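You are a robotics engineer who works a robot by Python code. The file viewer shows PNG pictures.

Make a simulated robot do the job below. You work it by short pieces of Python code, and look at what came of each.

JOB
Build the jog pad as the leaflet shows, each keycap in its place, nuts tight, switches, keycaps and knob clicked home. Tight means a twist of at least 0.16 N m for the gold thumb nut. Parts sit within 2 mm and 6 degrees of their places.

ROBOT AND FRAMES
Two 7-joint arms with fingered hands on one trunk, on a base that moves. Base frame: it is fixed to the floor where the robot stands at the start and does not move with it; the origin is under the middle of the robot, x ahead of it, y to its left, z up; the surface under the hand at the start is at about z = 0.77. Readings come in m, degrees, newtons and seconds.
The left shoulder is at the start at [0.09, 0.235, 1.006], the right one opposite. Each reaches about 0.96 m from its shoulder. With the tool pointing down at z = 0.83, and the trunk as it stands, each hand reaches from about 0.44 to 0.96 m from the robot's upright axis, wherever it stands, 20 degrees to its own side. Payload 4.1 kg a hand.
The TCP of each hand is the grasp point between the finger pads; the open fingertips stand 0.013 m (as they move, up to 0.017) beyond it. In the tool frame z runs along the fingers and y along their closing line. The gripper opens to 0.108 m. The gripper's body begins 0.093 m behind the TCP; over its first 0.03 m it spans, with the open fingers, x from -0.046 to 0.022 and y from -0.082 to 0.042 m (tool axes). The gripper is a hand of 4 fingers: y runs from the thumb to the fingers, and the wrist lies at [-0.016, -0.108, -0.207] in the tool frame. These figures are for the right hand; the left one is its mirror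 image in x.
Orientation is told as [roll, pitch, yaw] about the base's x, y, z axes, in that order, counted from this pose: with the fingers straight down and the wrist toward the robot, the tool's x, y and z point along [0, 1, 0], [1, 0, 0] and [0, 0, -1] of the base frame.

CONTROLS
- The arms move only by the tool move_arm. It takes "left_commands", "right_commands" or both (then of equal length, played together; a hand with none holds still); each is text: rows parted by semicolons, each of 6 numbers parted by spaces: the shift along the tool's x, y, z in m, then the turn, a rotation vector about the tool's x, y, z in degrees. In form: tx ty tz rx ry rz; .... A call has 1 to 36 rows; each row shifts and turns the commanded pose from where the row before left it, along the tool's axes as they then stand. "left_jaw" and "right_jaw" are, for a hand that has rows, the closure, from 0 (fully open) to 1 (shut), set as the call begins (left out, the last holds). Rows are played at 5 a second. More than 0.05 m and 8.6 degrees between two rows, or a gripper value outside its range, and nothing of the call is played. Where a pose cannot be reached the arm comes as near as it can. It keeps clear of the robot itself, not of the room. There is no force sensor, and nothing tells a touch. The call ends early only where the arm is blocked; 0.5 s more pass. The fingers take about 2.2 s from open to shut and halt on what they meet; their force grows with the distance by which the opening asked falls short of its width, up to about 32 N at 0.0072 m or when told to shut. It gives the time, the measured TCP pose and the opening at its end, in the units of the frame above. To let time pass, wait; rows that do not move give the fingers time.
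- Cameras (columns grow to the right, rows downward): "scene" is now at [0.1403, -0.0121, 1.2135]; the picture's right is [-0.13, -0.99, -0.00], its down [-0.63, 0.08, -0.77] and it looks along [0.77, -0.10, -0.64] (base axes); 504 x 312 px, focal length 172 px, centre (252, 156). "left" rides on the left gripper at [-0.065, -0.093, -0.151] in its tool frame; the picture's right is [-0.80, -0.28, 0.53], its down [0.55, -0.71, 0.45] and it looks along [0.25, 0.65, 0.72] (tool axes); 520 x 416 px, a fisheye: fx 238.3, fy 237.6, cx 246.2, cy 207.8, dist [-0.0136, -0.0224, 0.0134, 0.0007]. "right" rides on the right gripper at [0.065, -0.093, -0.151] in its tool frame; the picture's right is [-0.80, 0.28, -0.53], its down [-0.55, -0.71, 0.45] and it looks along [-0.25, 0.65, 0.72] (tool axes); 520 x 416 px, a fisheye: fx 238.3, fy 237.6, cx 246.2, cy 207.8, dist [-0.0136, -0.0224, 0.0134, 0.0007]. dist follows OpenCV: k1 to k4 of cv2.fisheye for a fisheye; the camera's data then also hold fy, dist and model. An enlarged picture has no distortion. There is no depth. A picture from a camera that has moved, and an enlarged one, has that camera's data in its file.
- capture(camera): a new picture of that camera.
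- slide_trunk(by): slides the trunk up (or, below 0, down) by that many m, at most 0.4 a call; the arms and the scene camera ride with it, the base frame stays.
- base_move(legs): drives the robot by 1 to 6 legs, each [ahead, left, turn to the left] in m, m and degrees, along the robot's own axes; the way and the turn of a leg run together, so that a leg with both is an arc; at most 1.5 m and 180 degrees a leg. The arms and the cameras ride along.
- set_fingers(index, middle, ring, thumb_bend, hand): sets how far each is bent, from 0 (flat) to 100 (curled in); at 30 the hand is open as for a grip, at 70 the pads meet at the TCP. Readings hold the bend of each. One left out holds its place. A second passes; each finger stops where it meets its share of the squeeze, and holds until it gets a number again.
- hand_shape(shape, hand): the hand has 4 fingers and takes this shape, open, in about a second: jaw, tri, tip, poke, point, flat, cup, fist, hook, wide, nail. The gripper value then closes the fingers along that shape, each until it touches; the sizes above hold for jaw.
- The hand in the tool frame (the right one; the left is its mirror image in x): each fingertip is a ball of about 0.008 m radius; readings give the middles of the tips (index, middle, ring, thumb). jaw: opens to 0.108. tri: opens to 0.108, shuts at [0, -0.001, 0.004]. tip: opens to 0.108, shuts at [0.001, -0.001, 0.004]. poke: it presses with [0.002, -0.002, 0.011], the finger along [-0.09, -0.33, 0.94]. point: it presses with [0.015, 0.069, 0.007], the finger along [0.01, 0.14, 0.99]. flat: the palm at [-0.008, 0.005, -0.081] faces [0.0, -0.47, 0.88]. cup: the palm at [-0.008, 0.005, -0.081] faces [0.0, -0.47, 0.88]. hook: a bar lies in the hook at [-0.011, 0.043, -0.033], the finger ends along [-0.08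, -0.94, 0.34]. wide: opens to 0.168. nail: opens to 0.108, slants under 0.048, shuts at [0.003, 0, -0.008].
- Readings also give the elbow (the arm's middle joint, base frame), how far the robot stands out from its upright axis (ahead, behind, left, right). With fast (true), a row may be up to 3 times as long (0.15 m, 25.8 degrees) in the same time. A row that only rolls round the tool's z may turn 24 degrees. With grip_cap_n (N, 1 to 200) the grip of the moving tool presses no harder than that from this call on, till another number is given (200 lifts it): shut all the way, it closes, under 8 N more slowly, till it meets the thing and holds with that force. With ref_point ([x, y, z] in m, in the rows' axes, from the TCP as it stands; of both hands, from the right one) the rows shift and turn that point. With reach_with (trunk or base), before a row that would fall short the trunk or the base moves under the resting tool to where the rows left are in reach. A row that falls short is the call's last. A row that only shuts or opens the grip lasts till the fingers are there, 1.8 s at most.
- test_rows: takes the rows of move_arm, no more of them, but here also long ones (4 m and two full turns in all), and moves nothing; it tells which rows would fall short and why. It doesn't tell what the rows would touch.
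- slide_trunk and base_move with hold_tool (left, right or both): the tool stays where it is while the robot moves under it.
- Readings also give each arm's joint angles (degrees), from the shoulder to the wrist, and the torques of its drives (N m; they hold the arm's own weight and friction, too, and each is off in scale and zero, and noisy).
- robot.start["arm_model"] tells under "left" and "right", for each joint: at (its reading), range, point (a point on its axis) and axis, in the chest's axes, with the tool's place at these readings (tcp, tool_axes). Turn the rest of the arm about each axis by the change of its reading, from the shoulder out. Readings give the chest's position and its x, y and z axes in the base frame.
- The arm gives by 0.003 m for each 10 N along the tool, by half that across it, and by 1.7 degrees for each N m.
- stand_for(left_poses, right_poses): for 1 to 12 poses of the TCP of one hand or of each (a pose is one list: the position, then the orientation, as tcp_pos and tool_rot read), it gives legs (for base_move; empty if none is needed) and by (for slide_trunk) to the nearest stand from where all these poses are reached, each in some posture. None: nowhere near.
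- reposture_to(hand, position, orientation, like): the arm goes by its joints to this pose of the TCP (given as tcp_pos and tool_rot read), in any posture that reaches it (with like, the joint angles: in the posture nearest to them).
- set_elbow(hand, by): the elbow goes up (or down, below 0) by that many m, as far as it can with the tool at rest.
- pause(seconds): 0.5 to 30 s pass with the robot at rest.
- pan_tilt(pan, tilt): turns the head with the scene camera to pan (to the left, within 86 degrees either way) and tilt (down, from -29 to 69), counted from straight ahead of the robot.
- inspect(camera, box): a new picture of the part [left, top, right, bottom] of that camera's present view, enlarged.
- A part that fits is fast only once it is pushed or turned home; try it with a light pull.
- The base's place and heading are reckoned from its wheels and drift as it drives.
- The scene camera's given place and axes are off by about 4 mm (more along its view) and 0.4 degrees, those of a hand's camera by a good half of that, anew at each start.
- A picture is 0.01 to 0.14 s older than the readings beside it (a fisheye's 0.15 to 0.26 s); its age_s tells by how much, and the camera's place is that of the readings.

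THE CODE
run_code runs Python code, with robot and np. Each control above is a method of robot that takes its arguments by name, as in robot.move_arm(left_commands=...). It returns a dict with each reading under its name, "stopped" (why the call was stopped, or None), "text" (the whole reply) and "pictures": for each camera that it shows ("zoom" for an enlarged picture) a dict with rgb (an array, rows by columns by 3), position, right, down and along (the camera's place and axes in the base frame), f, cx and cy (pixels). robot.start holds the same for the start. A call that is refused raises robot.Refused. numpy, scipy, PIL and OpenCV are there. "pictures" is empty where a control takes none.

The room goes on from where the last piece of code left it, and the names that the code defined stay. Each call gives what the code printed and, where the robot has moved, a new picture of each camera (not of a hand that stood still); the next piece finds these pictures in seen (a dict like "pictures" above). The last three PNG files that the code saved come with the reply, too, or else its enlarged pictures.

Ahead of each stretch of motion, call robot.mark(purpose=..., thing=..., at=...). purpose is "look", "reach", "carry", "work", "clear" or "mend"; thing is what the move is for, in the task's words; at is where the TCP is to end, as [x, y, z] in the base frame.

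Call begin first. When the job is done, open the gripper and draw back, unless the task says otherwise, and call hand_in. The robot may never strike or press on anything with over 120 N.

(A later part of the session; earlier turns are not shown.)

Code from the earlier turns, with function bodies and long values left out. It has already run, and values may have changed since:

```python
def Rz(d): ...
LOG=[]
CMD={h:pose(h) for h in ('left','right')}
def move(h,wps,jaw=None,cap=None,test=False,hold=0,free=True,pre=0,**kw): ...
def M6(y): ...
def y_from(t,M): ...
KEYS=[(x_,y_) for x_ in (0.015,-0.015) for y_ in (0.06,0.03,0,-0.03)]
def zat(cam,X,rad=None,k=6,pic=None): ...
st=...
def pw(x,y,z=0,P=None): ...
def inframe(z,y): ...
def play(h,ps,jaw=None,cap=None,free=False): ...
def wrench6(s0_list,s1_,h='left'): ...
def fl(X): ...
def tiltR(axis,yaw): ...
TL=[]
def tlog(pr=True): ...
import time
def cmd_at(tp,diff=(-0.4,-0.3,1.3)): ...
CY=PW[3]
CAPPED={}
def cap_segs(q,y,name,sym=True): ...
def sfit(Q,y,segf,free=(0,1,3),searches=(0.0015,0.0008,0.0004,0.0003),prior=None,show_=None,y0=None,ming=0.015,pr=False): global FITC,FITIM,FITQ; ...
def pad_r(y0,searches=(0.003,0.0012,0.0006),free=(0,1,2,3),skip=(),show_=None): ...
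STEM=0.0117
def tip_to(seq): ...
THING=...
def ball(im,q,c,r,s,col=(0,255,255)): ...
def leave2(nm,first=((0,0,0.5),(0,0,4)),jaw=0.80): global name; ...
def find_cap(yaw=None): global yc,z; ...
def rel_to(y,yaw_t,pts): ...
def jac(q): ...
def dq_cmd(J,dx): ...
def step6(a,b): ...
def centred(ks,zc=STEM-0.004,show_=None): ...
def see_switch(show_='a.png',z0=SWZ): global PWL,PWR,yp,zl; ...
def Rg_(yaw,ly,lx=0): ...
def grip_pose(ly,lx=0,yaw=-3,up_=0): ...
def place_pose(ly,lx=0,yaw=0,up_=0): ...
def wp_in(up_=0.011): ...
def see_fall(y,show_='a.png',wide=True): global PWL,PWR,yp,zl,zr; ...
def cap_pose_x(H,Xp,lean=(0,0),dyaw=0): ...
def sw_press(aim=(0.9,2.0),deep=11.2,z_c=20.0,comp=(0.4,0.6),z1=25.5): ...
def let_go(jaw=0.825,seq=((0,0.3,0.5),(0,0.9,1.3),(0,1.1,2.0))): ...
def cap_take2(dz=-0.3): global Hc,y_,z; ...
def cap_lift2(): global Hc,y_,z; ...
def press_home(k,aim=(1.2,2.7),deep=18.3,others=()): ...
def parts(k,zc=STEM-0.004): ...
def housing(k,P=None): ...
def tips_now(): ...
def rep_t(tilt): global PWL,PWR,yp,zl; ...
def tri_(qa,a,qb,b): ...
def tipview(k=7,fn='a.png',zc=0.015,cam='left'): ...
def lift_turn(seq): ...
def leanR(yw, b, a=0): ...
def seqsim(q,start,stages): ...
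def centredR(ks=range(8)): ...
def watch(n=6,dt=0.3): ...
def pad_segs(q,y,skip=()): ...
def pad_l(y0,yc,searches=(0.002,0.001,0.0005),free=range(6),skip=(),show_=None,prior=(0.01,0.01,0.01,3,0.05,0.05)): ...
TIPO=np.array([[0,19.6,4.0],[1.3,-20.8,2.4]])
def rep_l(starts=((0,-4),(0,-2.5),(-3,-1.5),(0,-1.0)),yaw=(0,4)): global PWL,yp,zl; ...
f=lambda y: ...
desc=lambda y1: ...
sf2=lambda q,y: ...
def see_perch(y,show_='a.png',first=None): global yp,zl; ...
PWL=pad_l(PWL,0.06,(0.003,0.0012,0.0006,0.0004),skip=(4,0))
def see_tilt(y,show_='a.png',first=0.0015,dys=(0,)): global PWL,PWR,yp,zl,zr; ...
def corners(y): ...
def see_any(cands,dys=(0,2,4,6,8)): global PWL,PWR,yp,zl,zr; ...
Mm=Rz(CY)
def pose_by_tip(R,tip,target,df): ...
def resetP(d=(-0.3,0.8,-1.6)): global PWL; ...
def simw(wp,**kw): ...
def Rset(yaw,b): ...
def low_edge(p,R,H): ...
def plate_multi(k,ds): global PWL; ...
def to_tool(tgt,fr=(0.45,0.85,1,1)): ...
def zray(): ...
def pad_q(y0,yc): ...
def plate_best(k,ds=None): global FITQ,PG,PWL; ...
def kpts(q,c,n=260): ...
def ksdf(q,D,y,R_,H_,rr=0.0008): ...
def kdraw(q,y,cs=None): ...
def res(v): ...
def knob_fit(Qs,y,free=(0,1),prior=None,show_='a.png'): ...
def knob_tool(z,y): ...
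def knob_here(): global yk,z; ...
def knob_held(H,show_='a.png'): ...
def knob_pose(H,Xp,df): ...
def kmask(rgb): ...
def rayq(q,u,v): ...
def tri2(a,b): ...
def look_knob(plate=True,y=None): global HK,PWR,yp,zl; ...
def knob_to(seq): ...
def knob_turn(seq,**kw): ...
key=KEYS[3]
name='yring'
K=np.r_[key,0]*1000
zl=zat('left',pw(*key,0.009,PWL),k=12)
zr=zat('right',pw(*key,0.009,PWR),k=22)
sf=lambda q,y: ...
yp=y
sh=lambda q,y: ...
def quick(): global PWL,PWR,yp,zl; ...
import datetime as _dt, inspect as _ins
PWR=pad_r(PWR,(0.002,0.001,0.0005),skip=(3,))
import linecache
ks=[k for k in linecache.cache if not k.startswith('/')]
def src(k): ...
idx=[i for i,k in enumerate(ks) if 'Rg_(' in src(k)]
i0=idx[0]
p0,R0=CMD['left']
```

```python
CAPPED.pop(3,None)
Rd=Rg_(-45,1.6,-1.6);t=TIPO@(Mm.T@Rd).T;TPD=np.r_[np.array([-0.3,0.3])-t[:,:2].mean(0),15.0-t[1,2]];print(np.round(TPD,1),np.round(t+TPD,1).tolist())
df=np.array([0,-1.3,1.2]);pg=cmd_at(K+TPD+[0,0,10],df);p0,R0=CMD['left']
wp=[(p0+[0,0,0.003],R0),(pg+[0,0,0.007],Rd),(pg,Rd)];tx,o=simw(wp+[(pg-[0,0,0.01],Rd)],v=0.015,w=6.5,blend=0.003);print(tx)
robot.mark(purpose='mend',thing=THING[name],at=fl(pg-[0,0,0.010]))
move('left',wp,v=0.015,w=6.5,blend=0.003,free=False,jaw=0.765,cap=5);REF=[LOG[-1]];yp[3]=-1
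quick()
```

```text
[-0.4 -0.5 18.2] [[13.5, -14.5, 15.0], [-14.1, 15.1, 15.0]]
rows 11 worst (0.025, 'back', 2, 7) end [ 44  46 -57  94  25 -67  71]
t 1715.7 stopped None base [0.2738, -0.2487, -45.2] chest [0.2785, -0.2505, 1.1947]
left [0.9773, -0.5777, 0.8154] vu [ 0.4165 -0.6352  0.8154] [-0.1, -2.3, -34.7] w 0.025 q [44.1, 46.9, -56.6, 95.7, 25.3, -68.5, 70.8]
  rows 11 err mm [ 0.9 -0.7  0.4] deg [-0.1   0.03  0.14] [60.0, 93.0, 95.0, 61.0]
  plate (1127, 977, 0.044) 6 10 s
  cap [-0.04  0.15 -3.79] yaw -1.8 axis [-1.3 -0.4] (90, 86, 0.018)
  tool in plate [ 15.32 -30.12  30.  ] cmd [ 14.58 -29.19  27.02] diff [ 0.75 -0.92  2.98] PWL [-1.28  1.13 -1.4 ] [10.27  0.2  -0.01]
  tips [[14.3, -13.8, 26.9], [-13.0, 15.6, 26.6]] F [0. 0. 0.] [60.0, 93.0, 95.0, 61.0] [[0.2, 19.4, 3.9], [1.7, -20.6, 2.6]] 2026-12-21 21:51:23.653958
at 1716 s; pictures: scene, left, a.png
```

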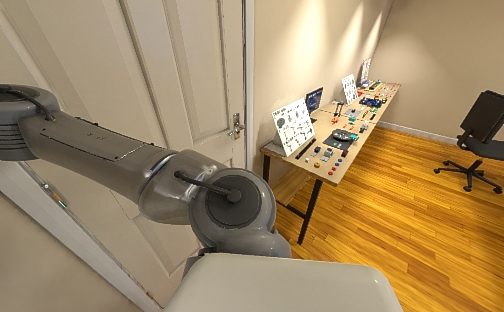

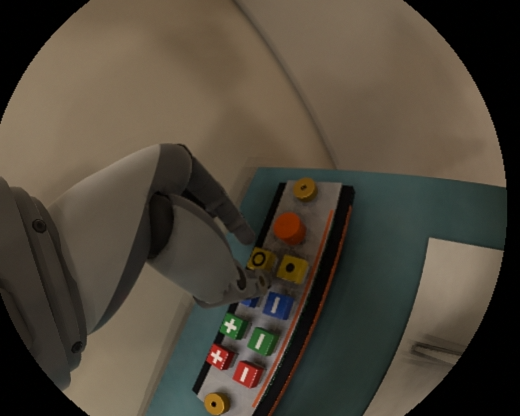

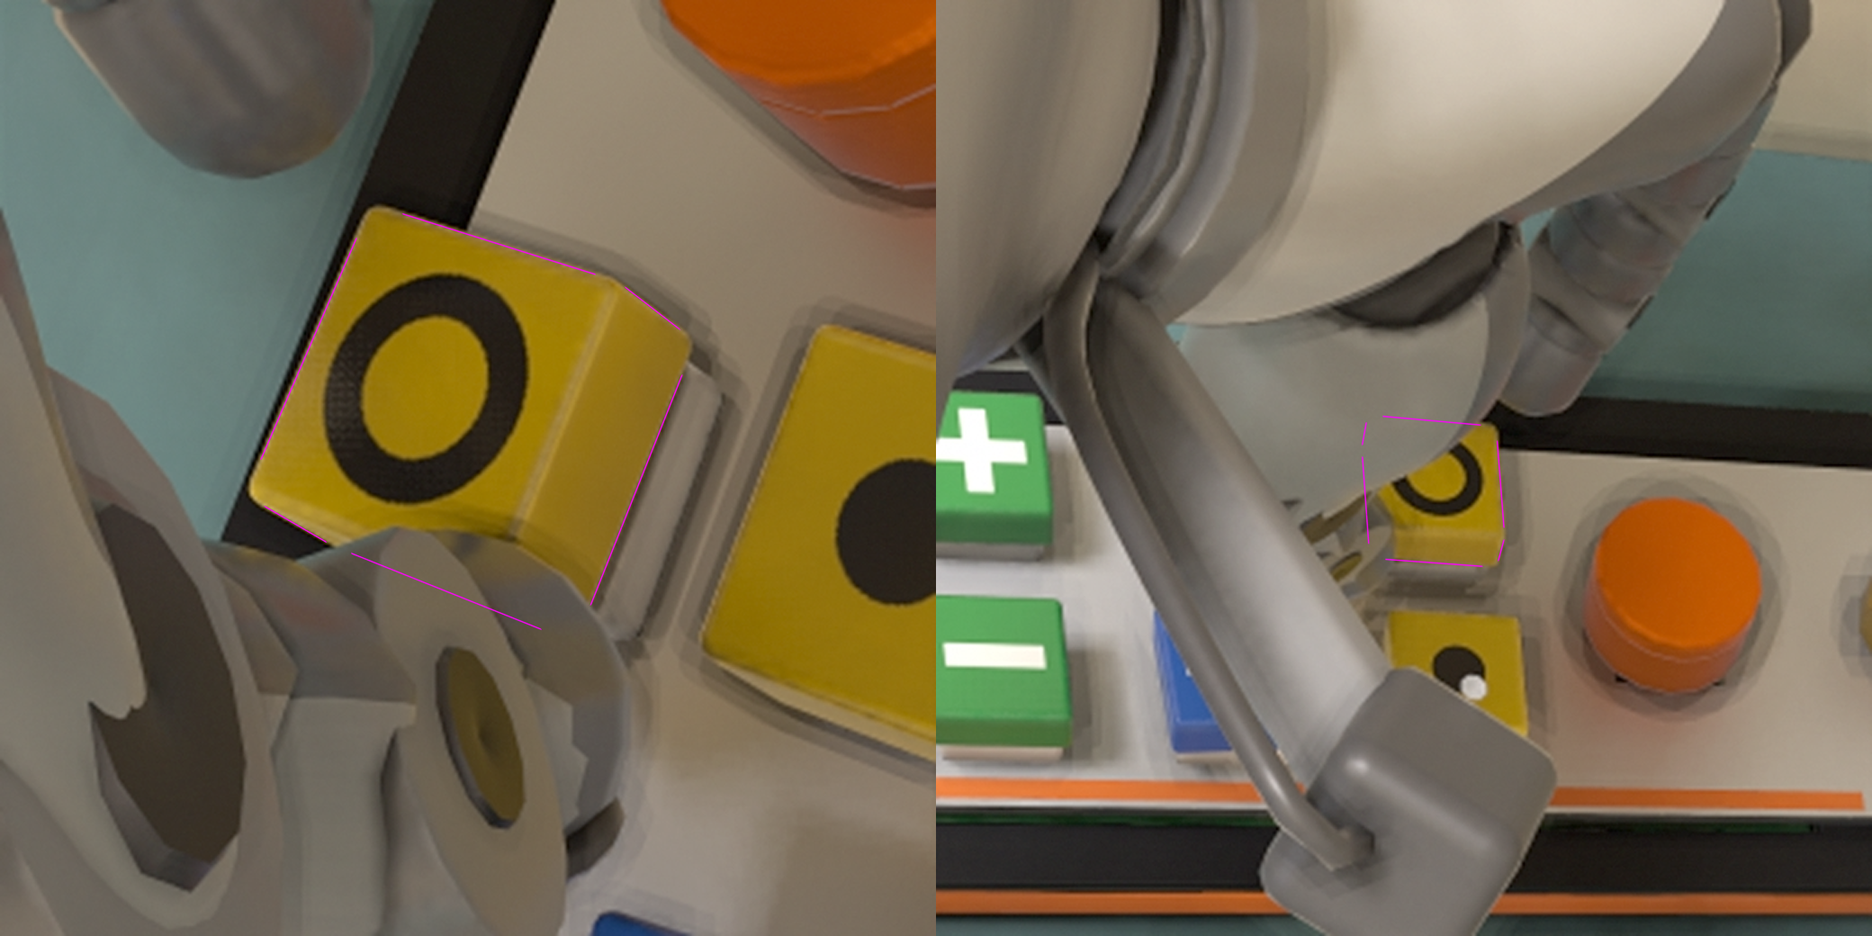

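```python
p0,R0=CMD['left'];d=np.array([-0.33,-1.02,18.0])-(TL[-1]['tp']*1000-K)
play('left',[(p0+Mm@(d*[s,s,f])/1000,R0) for s,f in ((0.6,0.0),(1,0.05),(1,0.15),(1,0.35),(1,0.6),(1,0.85),(1,1),(1,1))],jaw=0.745,cap=5)
quick()
```

```text
t 1717.8 stopped None base [0.2738, -0.2487, -45.2] chest [0.2781, -0.2504, 1.1947]
left [0.9772, -0.5802, 0.8058] vu [ 0.416  -0.6377  0.8058] [-0.1, -2.2, -34.8] w 0.0262 q [43.7, 46.1, -56.8, 94.4, 24.7, -67.5, 70.7]
  rows 8 err mm [ 1.3 -2.2  2.8] deg [-0.05  0.11  0.04] [59.0, 93.0, 95.0, 61.0]
  plate (1072, 986, 0.05) 6 11 s
  cap [ 0.03 -0.15 -3.98] yaw -7.2 axis [1.5 2.4] (88, 79, 0.017)
  tool in plate [ 14.77 -32.09  18.86] cmd [ 13.92 -30.1   15.02] diff [ 0.85 -1.99  3.84] PWL [-1.71  0.51 -0.42] [10.29 -0.07 -0.07]
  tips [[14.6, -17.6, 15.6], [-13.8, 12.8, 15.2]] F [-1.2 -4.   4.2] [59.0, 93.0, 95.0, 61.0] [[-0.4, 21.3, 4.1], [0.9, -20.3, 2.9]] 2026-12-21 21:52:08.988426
at 1718 s; pictures: scene, left, a.png
```

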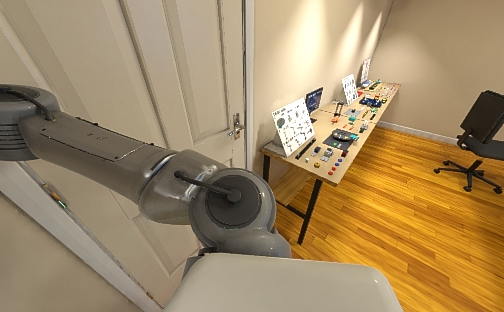

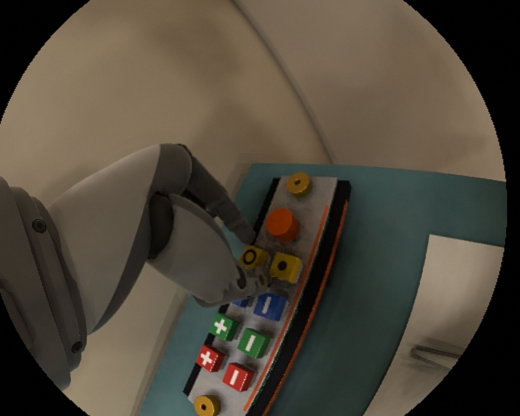

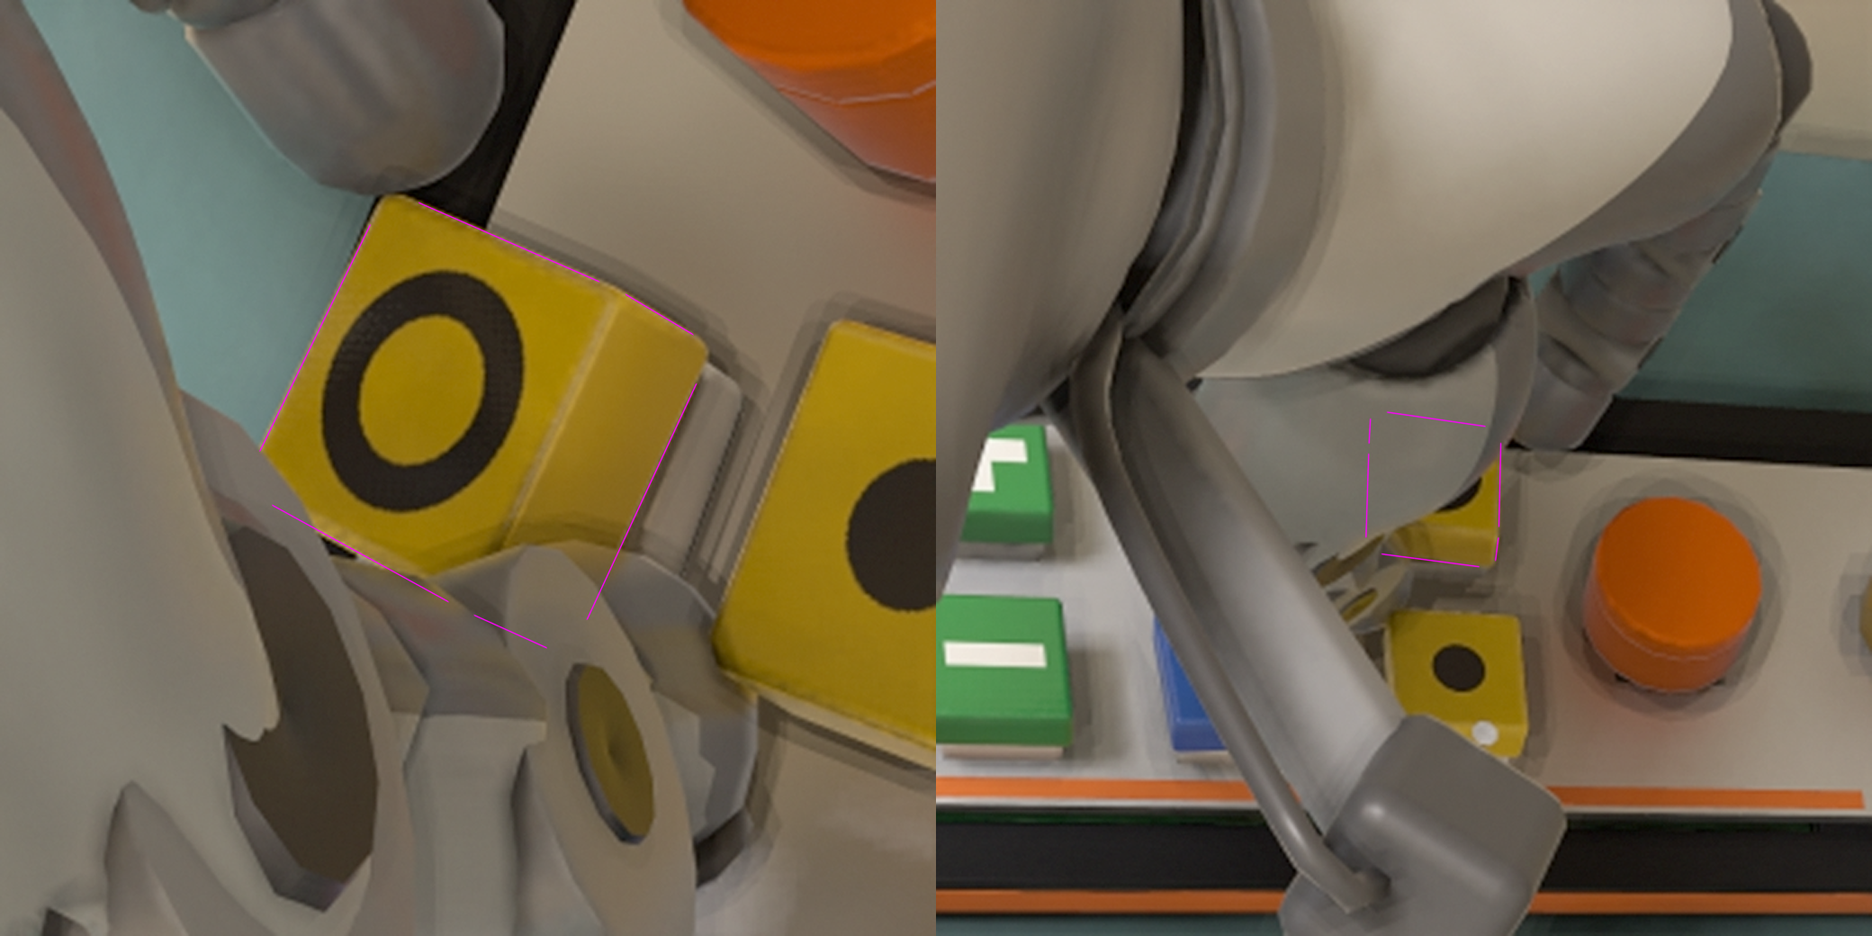

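```python
p0,R0=CMD['left']
play('left',[(p0+Mm@np.array(d)/1000,R0) for d in ((0.3,-0.2,1.2),(0.6,-0.3,2.3))])
p0,R0=CMD['left'];play('left',[(p0,R0)]*5,jaw=1.0,cap=3);yp[3]=-3
quick()
```

```text
t 1718.4 stopped None base [0.2738, -0.2487, -45.2] chest [0.2789, -0.2508, 1.1946]
left [0.9775, -0.5805, 0.8061] vu [ 0.4163 -0.638   0.8061] [-0.1, -2.3, -34.8] w 0.0263 q [43.7, 46.1, -56.8, 94.5, 24.6, -67.6, 70.7]
  rows 2 err mm [ 0.9 -2.3  0.8] deg [-0.1   0.03  0.04] [59.0, 93.0, 95.0, 61.0]
t 1720.0 stopped None base [0.2738, -0.2487, -45.2] chest [0.2785, -0.2505, 1.1947]
left [0.9753, -0.5797, 0.8052] vu [ 0.4142 -0.6369  0.8052] [-0.1, -2.3, -34.9] w 0.021 q [43.5, 46.1, -56.8, 94.7, 24.5, -67.6, 70.8]
  rows 5 err mm [-1.3 -1.5 -0.1] deg [-0.1   0.03 -0.06] [61.0, 96.0, 98.0, 62.0]
  plate (1078, 997, 0.05) 6 10 s
  cap [ 0.02 -0.06 -4.06] yaw -6.8 axis [0.6 3.3] (85, 80, 0.018)
  tool in plate [ 14.22 -31.68  19.09] cmd [ 14.52 -30.4   17.32] diff [-0.3  -1.28  1.77] PWL [-1.08  0.73 -0.66] [10.27 -0.02 -0.05]
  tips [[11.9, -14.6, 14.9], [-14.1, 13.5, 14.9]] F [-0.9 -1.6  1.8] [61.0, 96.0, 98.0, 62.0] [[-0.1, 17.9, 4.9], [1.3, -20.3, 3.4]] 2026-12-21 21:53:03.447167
at 1720 s; pictures: scene, left, a.png
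```

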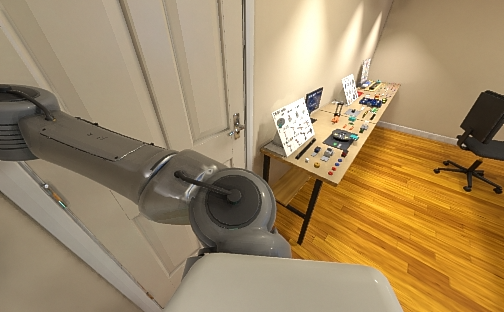

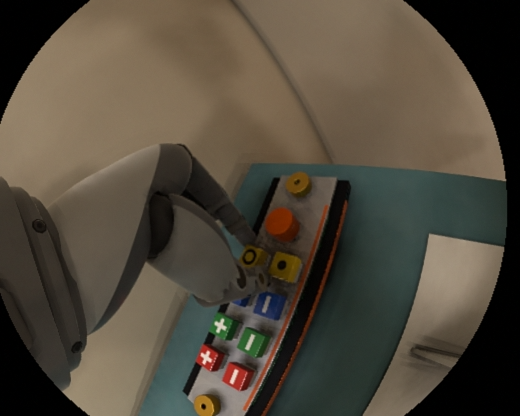

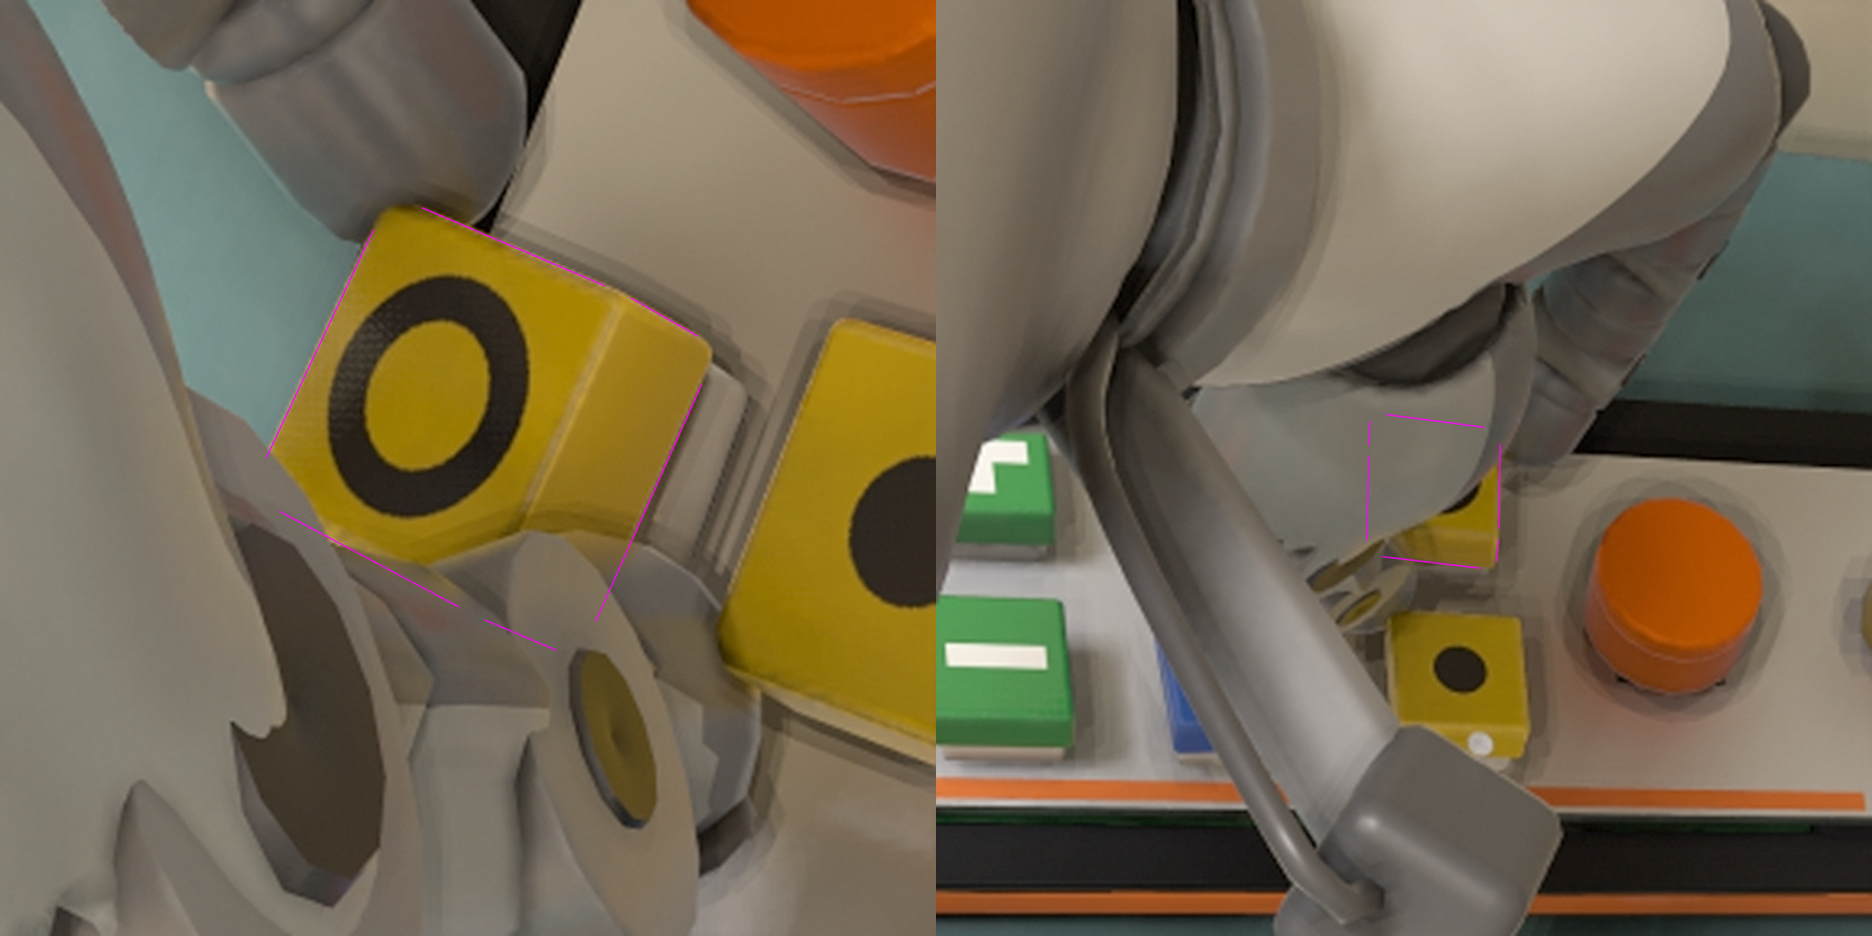

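```python
lift_turn([((0,-0.3,1.2),1.5),((0,-0.6,2.6),4),((0,-0.7,3.6),6)]);yp[3]=1
def quickz(zs=(-1,-2,-2.8,-4),yws=(0,-4)):
    global PWL,PWR,zl,yp
    k=KEYS.index(key);time.sleep(0.25);plate_best(k);zl=zat('left',pw(*key,0.012,PWL),k=9);Q=[inframe(zl,PWL)];sf=lambda q,y:cap_segs(q,y,name);best=None
    for z0 in zs:
      for yw in yws:
        y=sfit(Q,np.array([*key,STEM+z0/1000,yp[3]+yw,0,0]),sf,free=range(6),prior=[.0003,.0003,.002,5,5,5],searches=(0.001,0.0006,0.0003))
        if best is None or FITQ[1]>best[0]: best=(FITQ[1],y)
    yp=y=sfit(Q,best[1],sf,free=range(6),prior=[.0003,.0003,.002,5,5,5],searches=(0.0003,),show_='a.png')
    print('  cap',np.round((y[:3]-[*key,STEM])*1000,2),'yaw %.1f'%y[3],'axis',np.round(np.degrees(M6(y)[:2,2]),1),FITQ);zray();tlog();print('  tips',np.round(tips_now(),1).tolist(),'F',np.round(wrench6(REF,st)[0][:3],1),st['left_bend'],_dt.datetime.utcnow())
quickz()
```

```text
t 1721.1 stopped None base [0.2738, -0.2487, -45.2] chest [0.2816, -0.2498, 1.1967]
left [0.9777, -0.578, 0.8083] vu [ 0.4168 -0.6356  0.8083] [0.0, -2.1, -28.8] w 0.0204 q [44.1, 44.8, -56.8, 94.1, 23.1, -72.1, 75.9]
  rows 3 err mm [ 0.8  0.9 -0.6] deg [0.08 0.14 0.04] [62.0, 96.0, 98.0, 62.0]
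  plate (1093, 933, 0.044) 7 15 s
  cap [-0.51  0.2  -1.64] yaw -3.4 axis [3.1 4.4] (90, 86, 0.024)
  on the stem axis: [ 1.48  0.   -4.38]
  tool in plate [ 15.82 -31.55  21.26] cmd [ 14.7  -31.17  20.92] diff [ 1.13 -0.38  0.34] PWL [-1.57  1.62 -0.04] [10.33 -0.05 -0.15]
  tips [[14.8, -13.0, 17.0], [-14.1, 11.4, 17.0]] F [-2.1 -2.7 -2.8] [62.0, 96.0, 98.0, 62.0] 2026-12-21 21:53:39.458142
at 1721 s; pictures: scene, left, a.png
```

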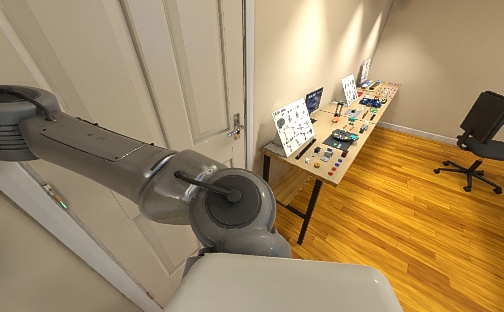

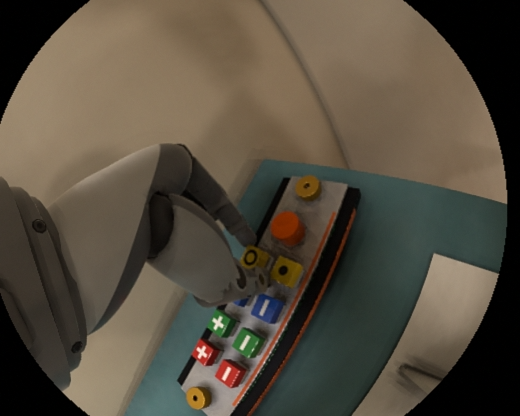

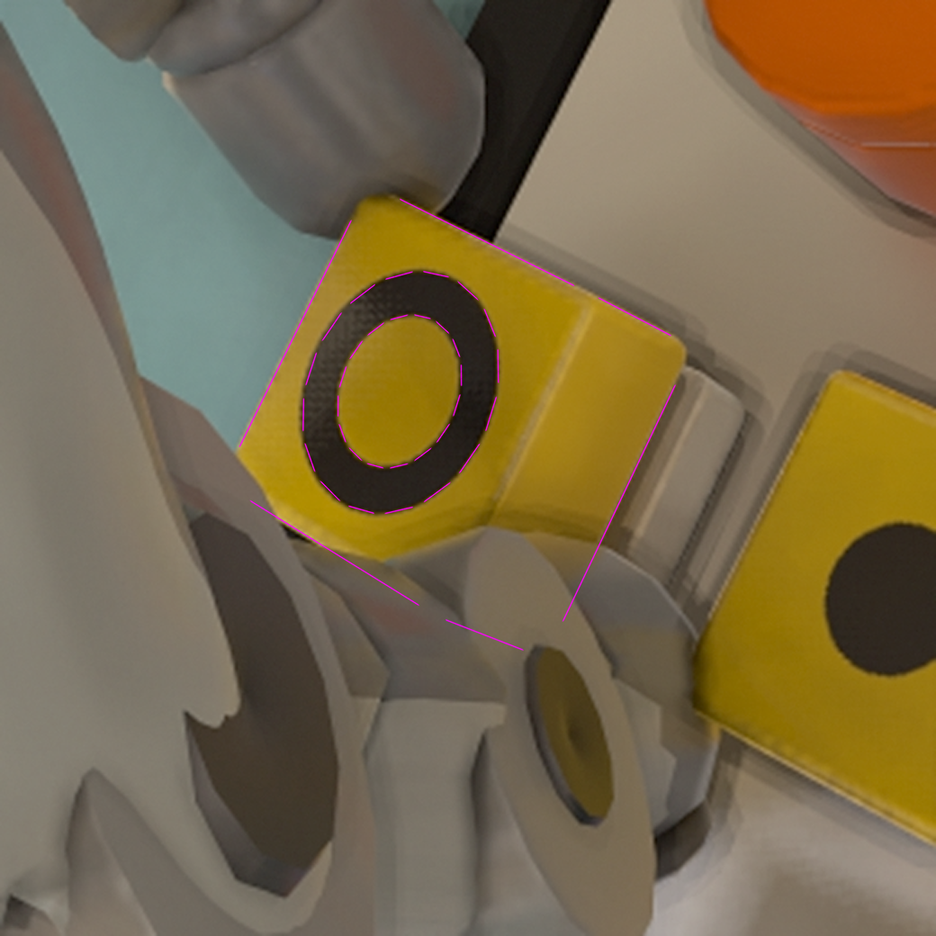

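```python
lift_turn([((-0.5,-0.6,0.4),1),((-0.9,-1.0,1.0),2.5),((-0.9,-1.1,1.3),3)]);yp[3]=1
quickz(zs=(0,-1,-2))
```

```text
t 1722.1 stopped None base [0.2738, -0.2487, -45.2] chest [0.2811, -0.2498, 1.1968]
left [0.9771, -0.5796, 0.8113] vu [ 0.416  -0.6371  0.8113] [-0.1, -2.4, -25.9] w 0.0194 q [44.2, 43.9, -56.4, 93.8, 22.1, -74.6, 78.1]
  rows 3 err mm [0.8 0.5 1.1] deg [-0.15 -0.08 -0.06] [64.0, 97.0, 99.0, 62.0]
  plate (1149, 1037, 0.049) 6 11 s
  cap [-0.97 -1.46  1.52] yaw -26.3 axis [0.3 0.9] (84, 77, 0.034)
  on the stem axis: [-23.06   0.    31.36]
  tool in plate [ 15.4  -31.82  23.83] cmd [ 13.89 -32.2   22.22] diff [1.51 0.38 1.61] PWL [-1.06 -0.36 -1.08] [10.33 -0.   -0.06]
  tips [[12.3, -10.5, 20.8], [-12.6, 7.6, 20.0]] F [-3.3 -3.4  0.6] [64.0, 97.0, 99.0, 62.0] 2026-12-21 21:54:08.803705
at 1722 s; pictures: scene, a.png
```

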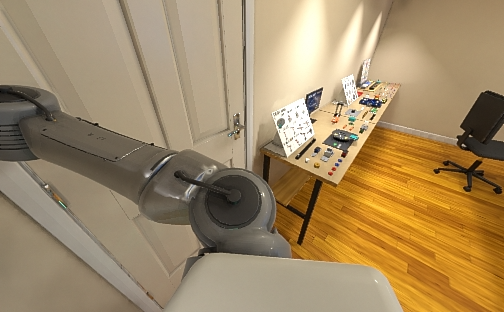

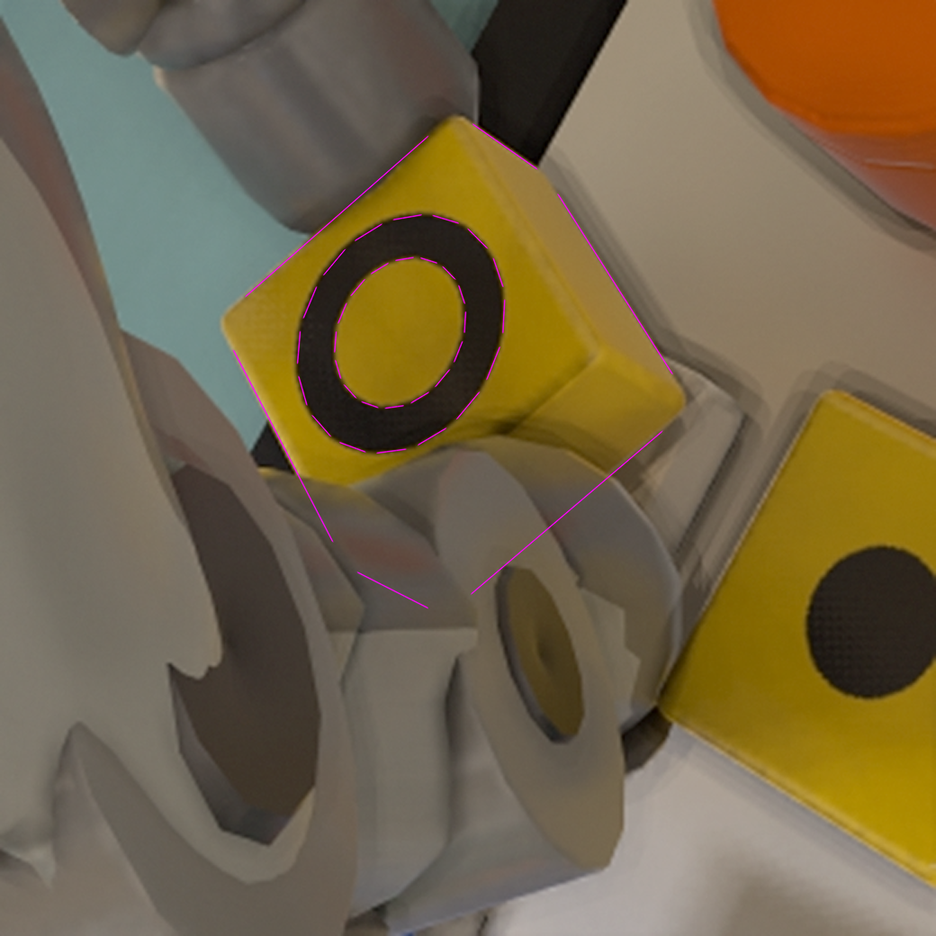

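```python
def cap_cmd(X,tilt,yaw):
    t=TL[-1];p0,R0=CMD['left'];dR=tiltR(tilt,0)@Rz(yaw)@M6(yp).T
    tn=np.r_[key,STEM]+np.array(X,float)/1000+dR@(t['tp']-yp[:3]);return p0+Mm@(tn-t['tp']),Mm@dR@Mm.T@R0
y0=yp.copy();p0,R0=CMD['left']
a=cap_cmd((0,0,8),(0,-1),y0[3]-6);b=cap_cmd((0,0,8),(0,-6),-60);c=cap_cmd((0,0,6.5),(0,-12),-90);d=cap_cmd((0,-0.3,4.0),(0,-12),-90)
tx,o=simw([a,b,c,d,cap_cmd((0,0,-1),(0,-12),-90)],v=0.012,w=6,blend=0.002);print(tx)
worst=float(tx.split('worst (')[1].split(',')[0])
if worst>0.006 and 'err' not in tx:
    robot.mark(purpose='mend',thing=THING[name],at=fl(d[0]-[0,0,0.004]))
    move('left',[a,b,c,d],v=0.012,w=6,blend=0.002,free=False);REF=[LOG[-1]]
    def quickh(X,tilt,yaw=0):
        global PWL,PWR,zl,zr,yp
        k=KEYS.index(key);time.sleep(0.3);plate_best(k);PWR=pad_r(PWR,(0.002,0.001,0.0005),skip=(k,));zl=zat('left',pw(*key,0.014,PWL),k=9);zr=zat('right',pw(*key,0.014,PWR),k=12);Q=[inframe(zl,PWL),inframe(zr,PWR)];sf=lambda q,y:cap_segs(q,y,name);best=None
        for dd in ((0,0,0),(0,1.5,0),(0,-1.5,0),(1.5,0,0),(-1.5,0,0),(0,0,-1.5)):
            y=y_from(np.r_[key,STEM]+(np.array(X,float)+dd)/1000,tiltR(tilt,0)@Rz(yaw));y=sfit(Q,y,sf,free=(0,1,2),searches=(0.0012,));y=sfit(Q,y,sf,free=range(6),prior=[.002,.002,.002,5,5,5],searches=(0.0008,0.0005,0.0003))
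            if best is None or FITQ[1]>best[0]: best=(FITQ[1],y)
        yp=y=sfit(Q,best[1],sf,free=range(6),prior=[.002,.002,.002,5,5,5],searches=(0.0003,),show_='a.png')
        print('  cap',np.round((y[:3]-[*key,STEM])*1000,2),'yaw %.1f'%y[3],'axis',np.round(np.degrees(M6(y)[:2,2]),1),FITQ);tlog();print('  tips',np.round(tips_now(),1).tolist(),'F',np.round(wrench6(REF,st)[0][:3],1),st['left_bend'],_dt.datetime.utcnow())
    quickh((0,-0.3,4),(0,-12))
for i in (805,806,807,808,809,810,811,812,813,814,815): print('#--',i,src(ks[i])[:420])
```

```text
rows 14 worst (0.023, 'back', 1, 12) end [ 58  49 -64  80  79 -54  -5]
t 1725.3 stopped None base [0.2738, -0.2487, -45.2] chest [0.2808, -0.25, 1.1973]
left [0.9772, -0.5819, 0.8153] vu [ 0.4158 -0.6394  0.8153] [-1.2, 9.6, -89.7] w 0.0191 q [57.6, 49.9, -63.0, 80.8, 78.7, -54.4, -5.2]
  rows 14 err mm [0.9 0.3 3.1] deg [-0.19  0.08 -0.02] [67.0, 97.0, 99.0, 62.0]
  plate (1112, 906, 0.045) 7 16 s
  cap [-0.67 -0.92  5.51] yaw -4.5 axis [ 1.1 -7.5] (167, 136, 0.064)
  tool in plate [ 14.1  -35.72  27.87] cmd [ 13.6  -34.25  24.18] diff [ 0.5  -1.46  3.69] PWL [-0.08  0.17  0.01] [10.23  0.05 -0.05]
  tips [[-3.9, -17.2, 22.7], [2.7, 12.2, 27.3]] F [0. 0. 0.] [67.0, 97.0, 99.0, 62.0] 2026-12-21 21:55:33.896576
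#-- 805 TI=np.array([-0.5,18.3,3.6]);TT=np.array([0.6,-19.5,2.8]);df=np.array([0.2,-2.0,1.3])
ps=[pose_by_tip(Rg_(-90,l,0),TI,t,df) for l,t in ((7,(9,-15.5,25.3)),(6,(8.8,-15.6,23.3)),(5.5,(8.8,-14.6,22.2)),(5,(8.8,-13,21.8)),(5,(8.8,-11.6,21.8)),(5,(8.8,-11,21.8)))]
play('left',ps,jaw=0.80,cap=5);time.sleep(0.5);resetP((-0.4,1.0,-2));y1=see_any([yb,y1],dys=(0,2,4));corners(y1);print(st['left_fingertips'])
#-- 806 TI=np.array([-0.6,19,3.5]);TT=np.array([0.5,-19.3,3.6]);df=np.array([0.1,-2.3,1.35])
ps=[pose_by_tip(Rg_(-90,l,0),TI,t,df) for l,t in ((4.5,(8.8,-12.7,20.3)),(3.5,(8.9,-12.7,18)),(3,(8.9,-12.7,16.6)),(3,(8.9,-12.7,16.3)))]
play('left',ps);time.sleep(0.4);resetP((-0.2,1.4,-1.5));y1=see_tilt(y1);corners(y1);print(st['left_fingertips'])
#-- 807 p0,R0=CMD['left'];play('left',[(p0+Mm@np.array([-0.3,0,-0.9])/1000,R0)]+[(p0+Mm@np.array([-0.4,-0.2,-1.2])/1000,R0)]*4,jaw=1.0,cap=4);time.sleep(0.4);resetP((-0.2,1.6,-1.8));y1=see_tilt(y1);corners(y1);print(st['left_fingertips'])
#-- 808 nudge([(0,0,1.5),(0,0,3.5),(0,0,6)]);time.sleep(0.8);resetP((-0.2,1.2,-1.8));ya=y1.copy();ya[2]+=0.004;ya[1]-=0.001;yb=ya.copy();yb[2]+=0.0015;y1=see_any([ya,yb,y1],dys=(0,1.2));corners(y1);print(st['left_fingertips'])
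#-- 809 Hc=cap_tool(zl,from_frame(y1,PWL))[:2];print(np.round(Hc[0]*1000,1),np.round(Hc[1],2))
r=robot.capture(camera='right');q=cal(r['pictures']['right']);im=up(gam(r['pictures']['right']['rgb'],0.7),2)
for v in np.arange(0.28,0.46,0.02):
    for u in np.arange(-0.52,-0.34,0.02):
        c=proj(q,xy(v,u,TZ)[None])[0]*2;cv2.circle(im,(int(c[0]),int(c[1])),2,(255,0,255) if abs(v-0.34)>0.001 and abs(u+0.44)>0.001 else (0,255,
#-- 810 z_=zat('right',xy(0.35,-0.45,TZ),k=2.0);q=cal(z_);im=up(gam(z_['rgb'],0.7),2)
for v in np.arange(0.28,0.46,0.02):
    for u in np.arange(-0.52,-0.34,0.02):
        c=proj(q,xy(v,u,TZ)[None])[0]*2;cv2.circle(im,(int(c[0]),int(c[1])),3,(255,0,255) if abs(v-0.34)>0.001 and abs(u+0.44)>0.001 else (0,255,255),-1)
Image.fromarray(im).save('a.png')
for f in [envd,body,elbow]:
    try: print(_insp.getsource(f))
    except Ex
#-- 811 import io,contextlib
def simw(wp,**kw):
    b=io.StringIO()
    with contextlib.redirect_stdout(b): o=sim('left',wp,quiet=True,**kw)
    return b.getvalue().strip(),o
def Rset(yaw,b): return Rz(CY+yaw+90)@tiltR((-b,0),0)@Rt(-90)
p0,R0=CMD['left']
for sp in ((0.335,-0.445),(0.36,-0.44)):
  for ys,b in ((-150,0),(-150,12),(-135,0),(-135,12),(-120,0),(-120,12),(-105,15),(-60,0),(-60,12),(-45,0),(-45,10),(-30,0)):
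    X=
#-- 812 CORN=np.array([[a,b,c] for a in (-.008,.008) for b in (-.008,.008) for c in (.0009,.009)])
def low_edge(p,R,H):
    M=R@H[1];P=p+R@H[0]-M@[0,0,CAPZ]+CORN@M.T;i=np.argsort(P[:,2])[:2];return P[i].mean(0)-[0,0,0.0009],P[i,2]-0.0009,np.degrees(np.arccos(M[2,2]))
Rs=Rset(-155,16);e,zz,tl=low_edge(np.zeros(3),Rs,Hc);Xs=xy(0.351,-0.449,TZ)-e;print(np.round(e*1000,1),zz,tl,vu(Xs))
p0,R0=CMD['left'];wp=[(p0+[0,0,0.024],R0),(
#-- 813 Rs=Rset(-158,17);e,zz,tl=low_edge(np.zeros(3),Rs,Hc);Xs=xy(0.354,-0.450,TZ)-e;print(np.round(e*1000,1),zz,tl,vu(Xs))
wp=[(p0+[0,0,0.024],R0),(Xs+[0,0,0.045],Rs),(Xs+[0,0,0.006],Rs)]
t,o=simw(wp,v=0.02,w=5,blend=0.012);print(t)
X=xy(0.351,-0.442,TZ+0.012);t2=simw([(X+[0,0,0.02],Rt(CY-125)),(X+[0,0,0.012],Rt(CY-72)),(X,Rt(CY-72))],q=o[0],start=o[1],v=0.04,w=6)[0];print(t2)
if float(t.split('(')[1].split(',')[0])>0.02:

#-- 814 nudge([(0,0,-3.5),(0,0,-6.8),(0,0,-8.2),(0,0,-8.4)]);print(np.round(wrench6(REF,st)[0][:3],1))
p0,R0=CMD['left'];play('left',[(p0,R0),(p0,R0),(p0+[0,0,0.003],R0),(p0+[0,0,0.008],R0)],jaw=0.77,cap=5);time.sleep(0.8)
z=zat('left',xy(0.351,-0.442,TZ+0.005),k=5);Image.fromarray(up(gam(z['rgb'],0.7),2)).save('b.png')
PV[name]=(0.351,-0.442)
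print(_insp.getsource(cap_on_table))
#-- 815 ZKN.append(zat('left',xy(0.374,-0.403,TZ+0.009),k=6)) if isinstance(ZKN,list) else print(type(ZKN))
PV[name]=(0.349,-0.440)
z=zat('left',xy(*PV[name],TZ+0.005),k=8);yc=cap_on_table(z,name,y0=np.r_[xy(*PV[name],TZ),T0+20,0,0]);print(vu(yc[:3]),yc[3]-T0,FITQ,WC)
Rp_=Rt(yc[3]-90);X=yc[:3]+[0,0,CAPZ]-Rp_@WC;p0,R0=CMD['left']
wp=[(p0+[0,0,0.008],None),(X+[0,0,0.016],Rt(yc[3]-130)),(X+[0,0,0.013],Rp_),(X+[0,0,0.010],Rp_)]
at 1725 s; pictures: scene, left, a.png
```

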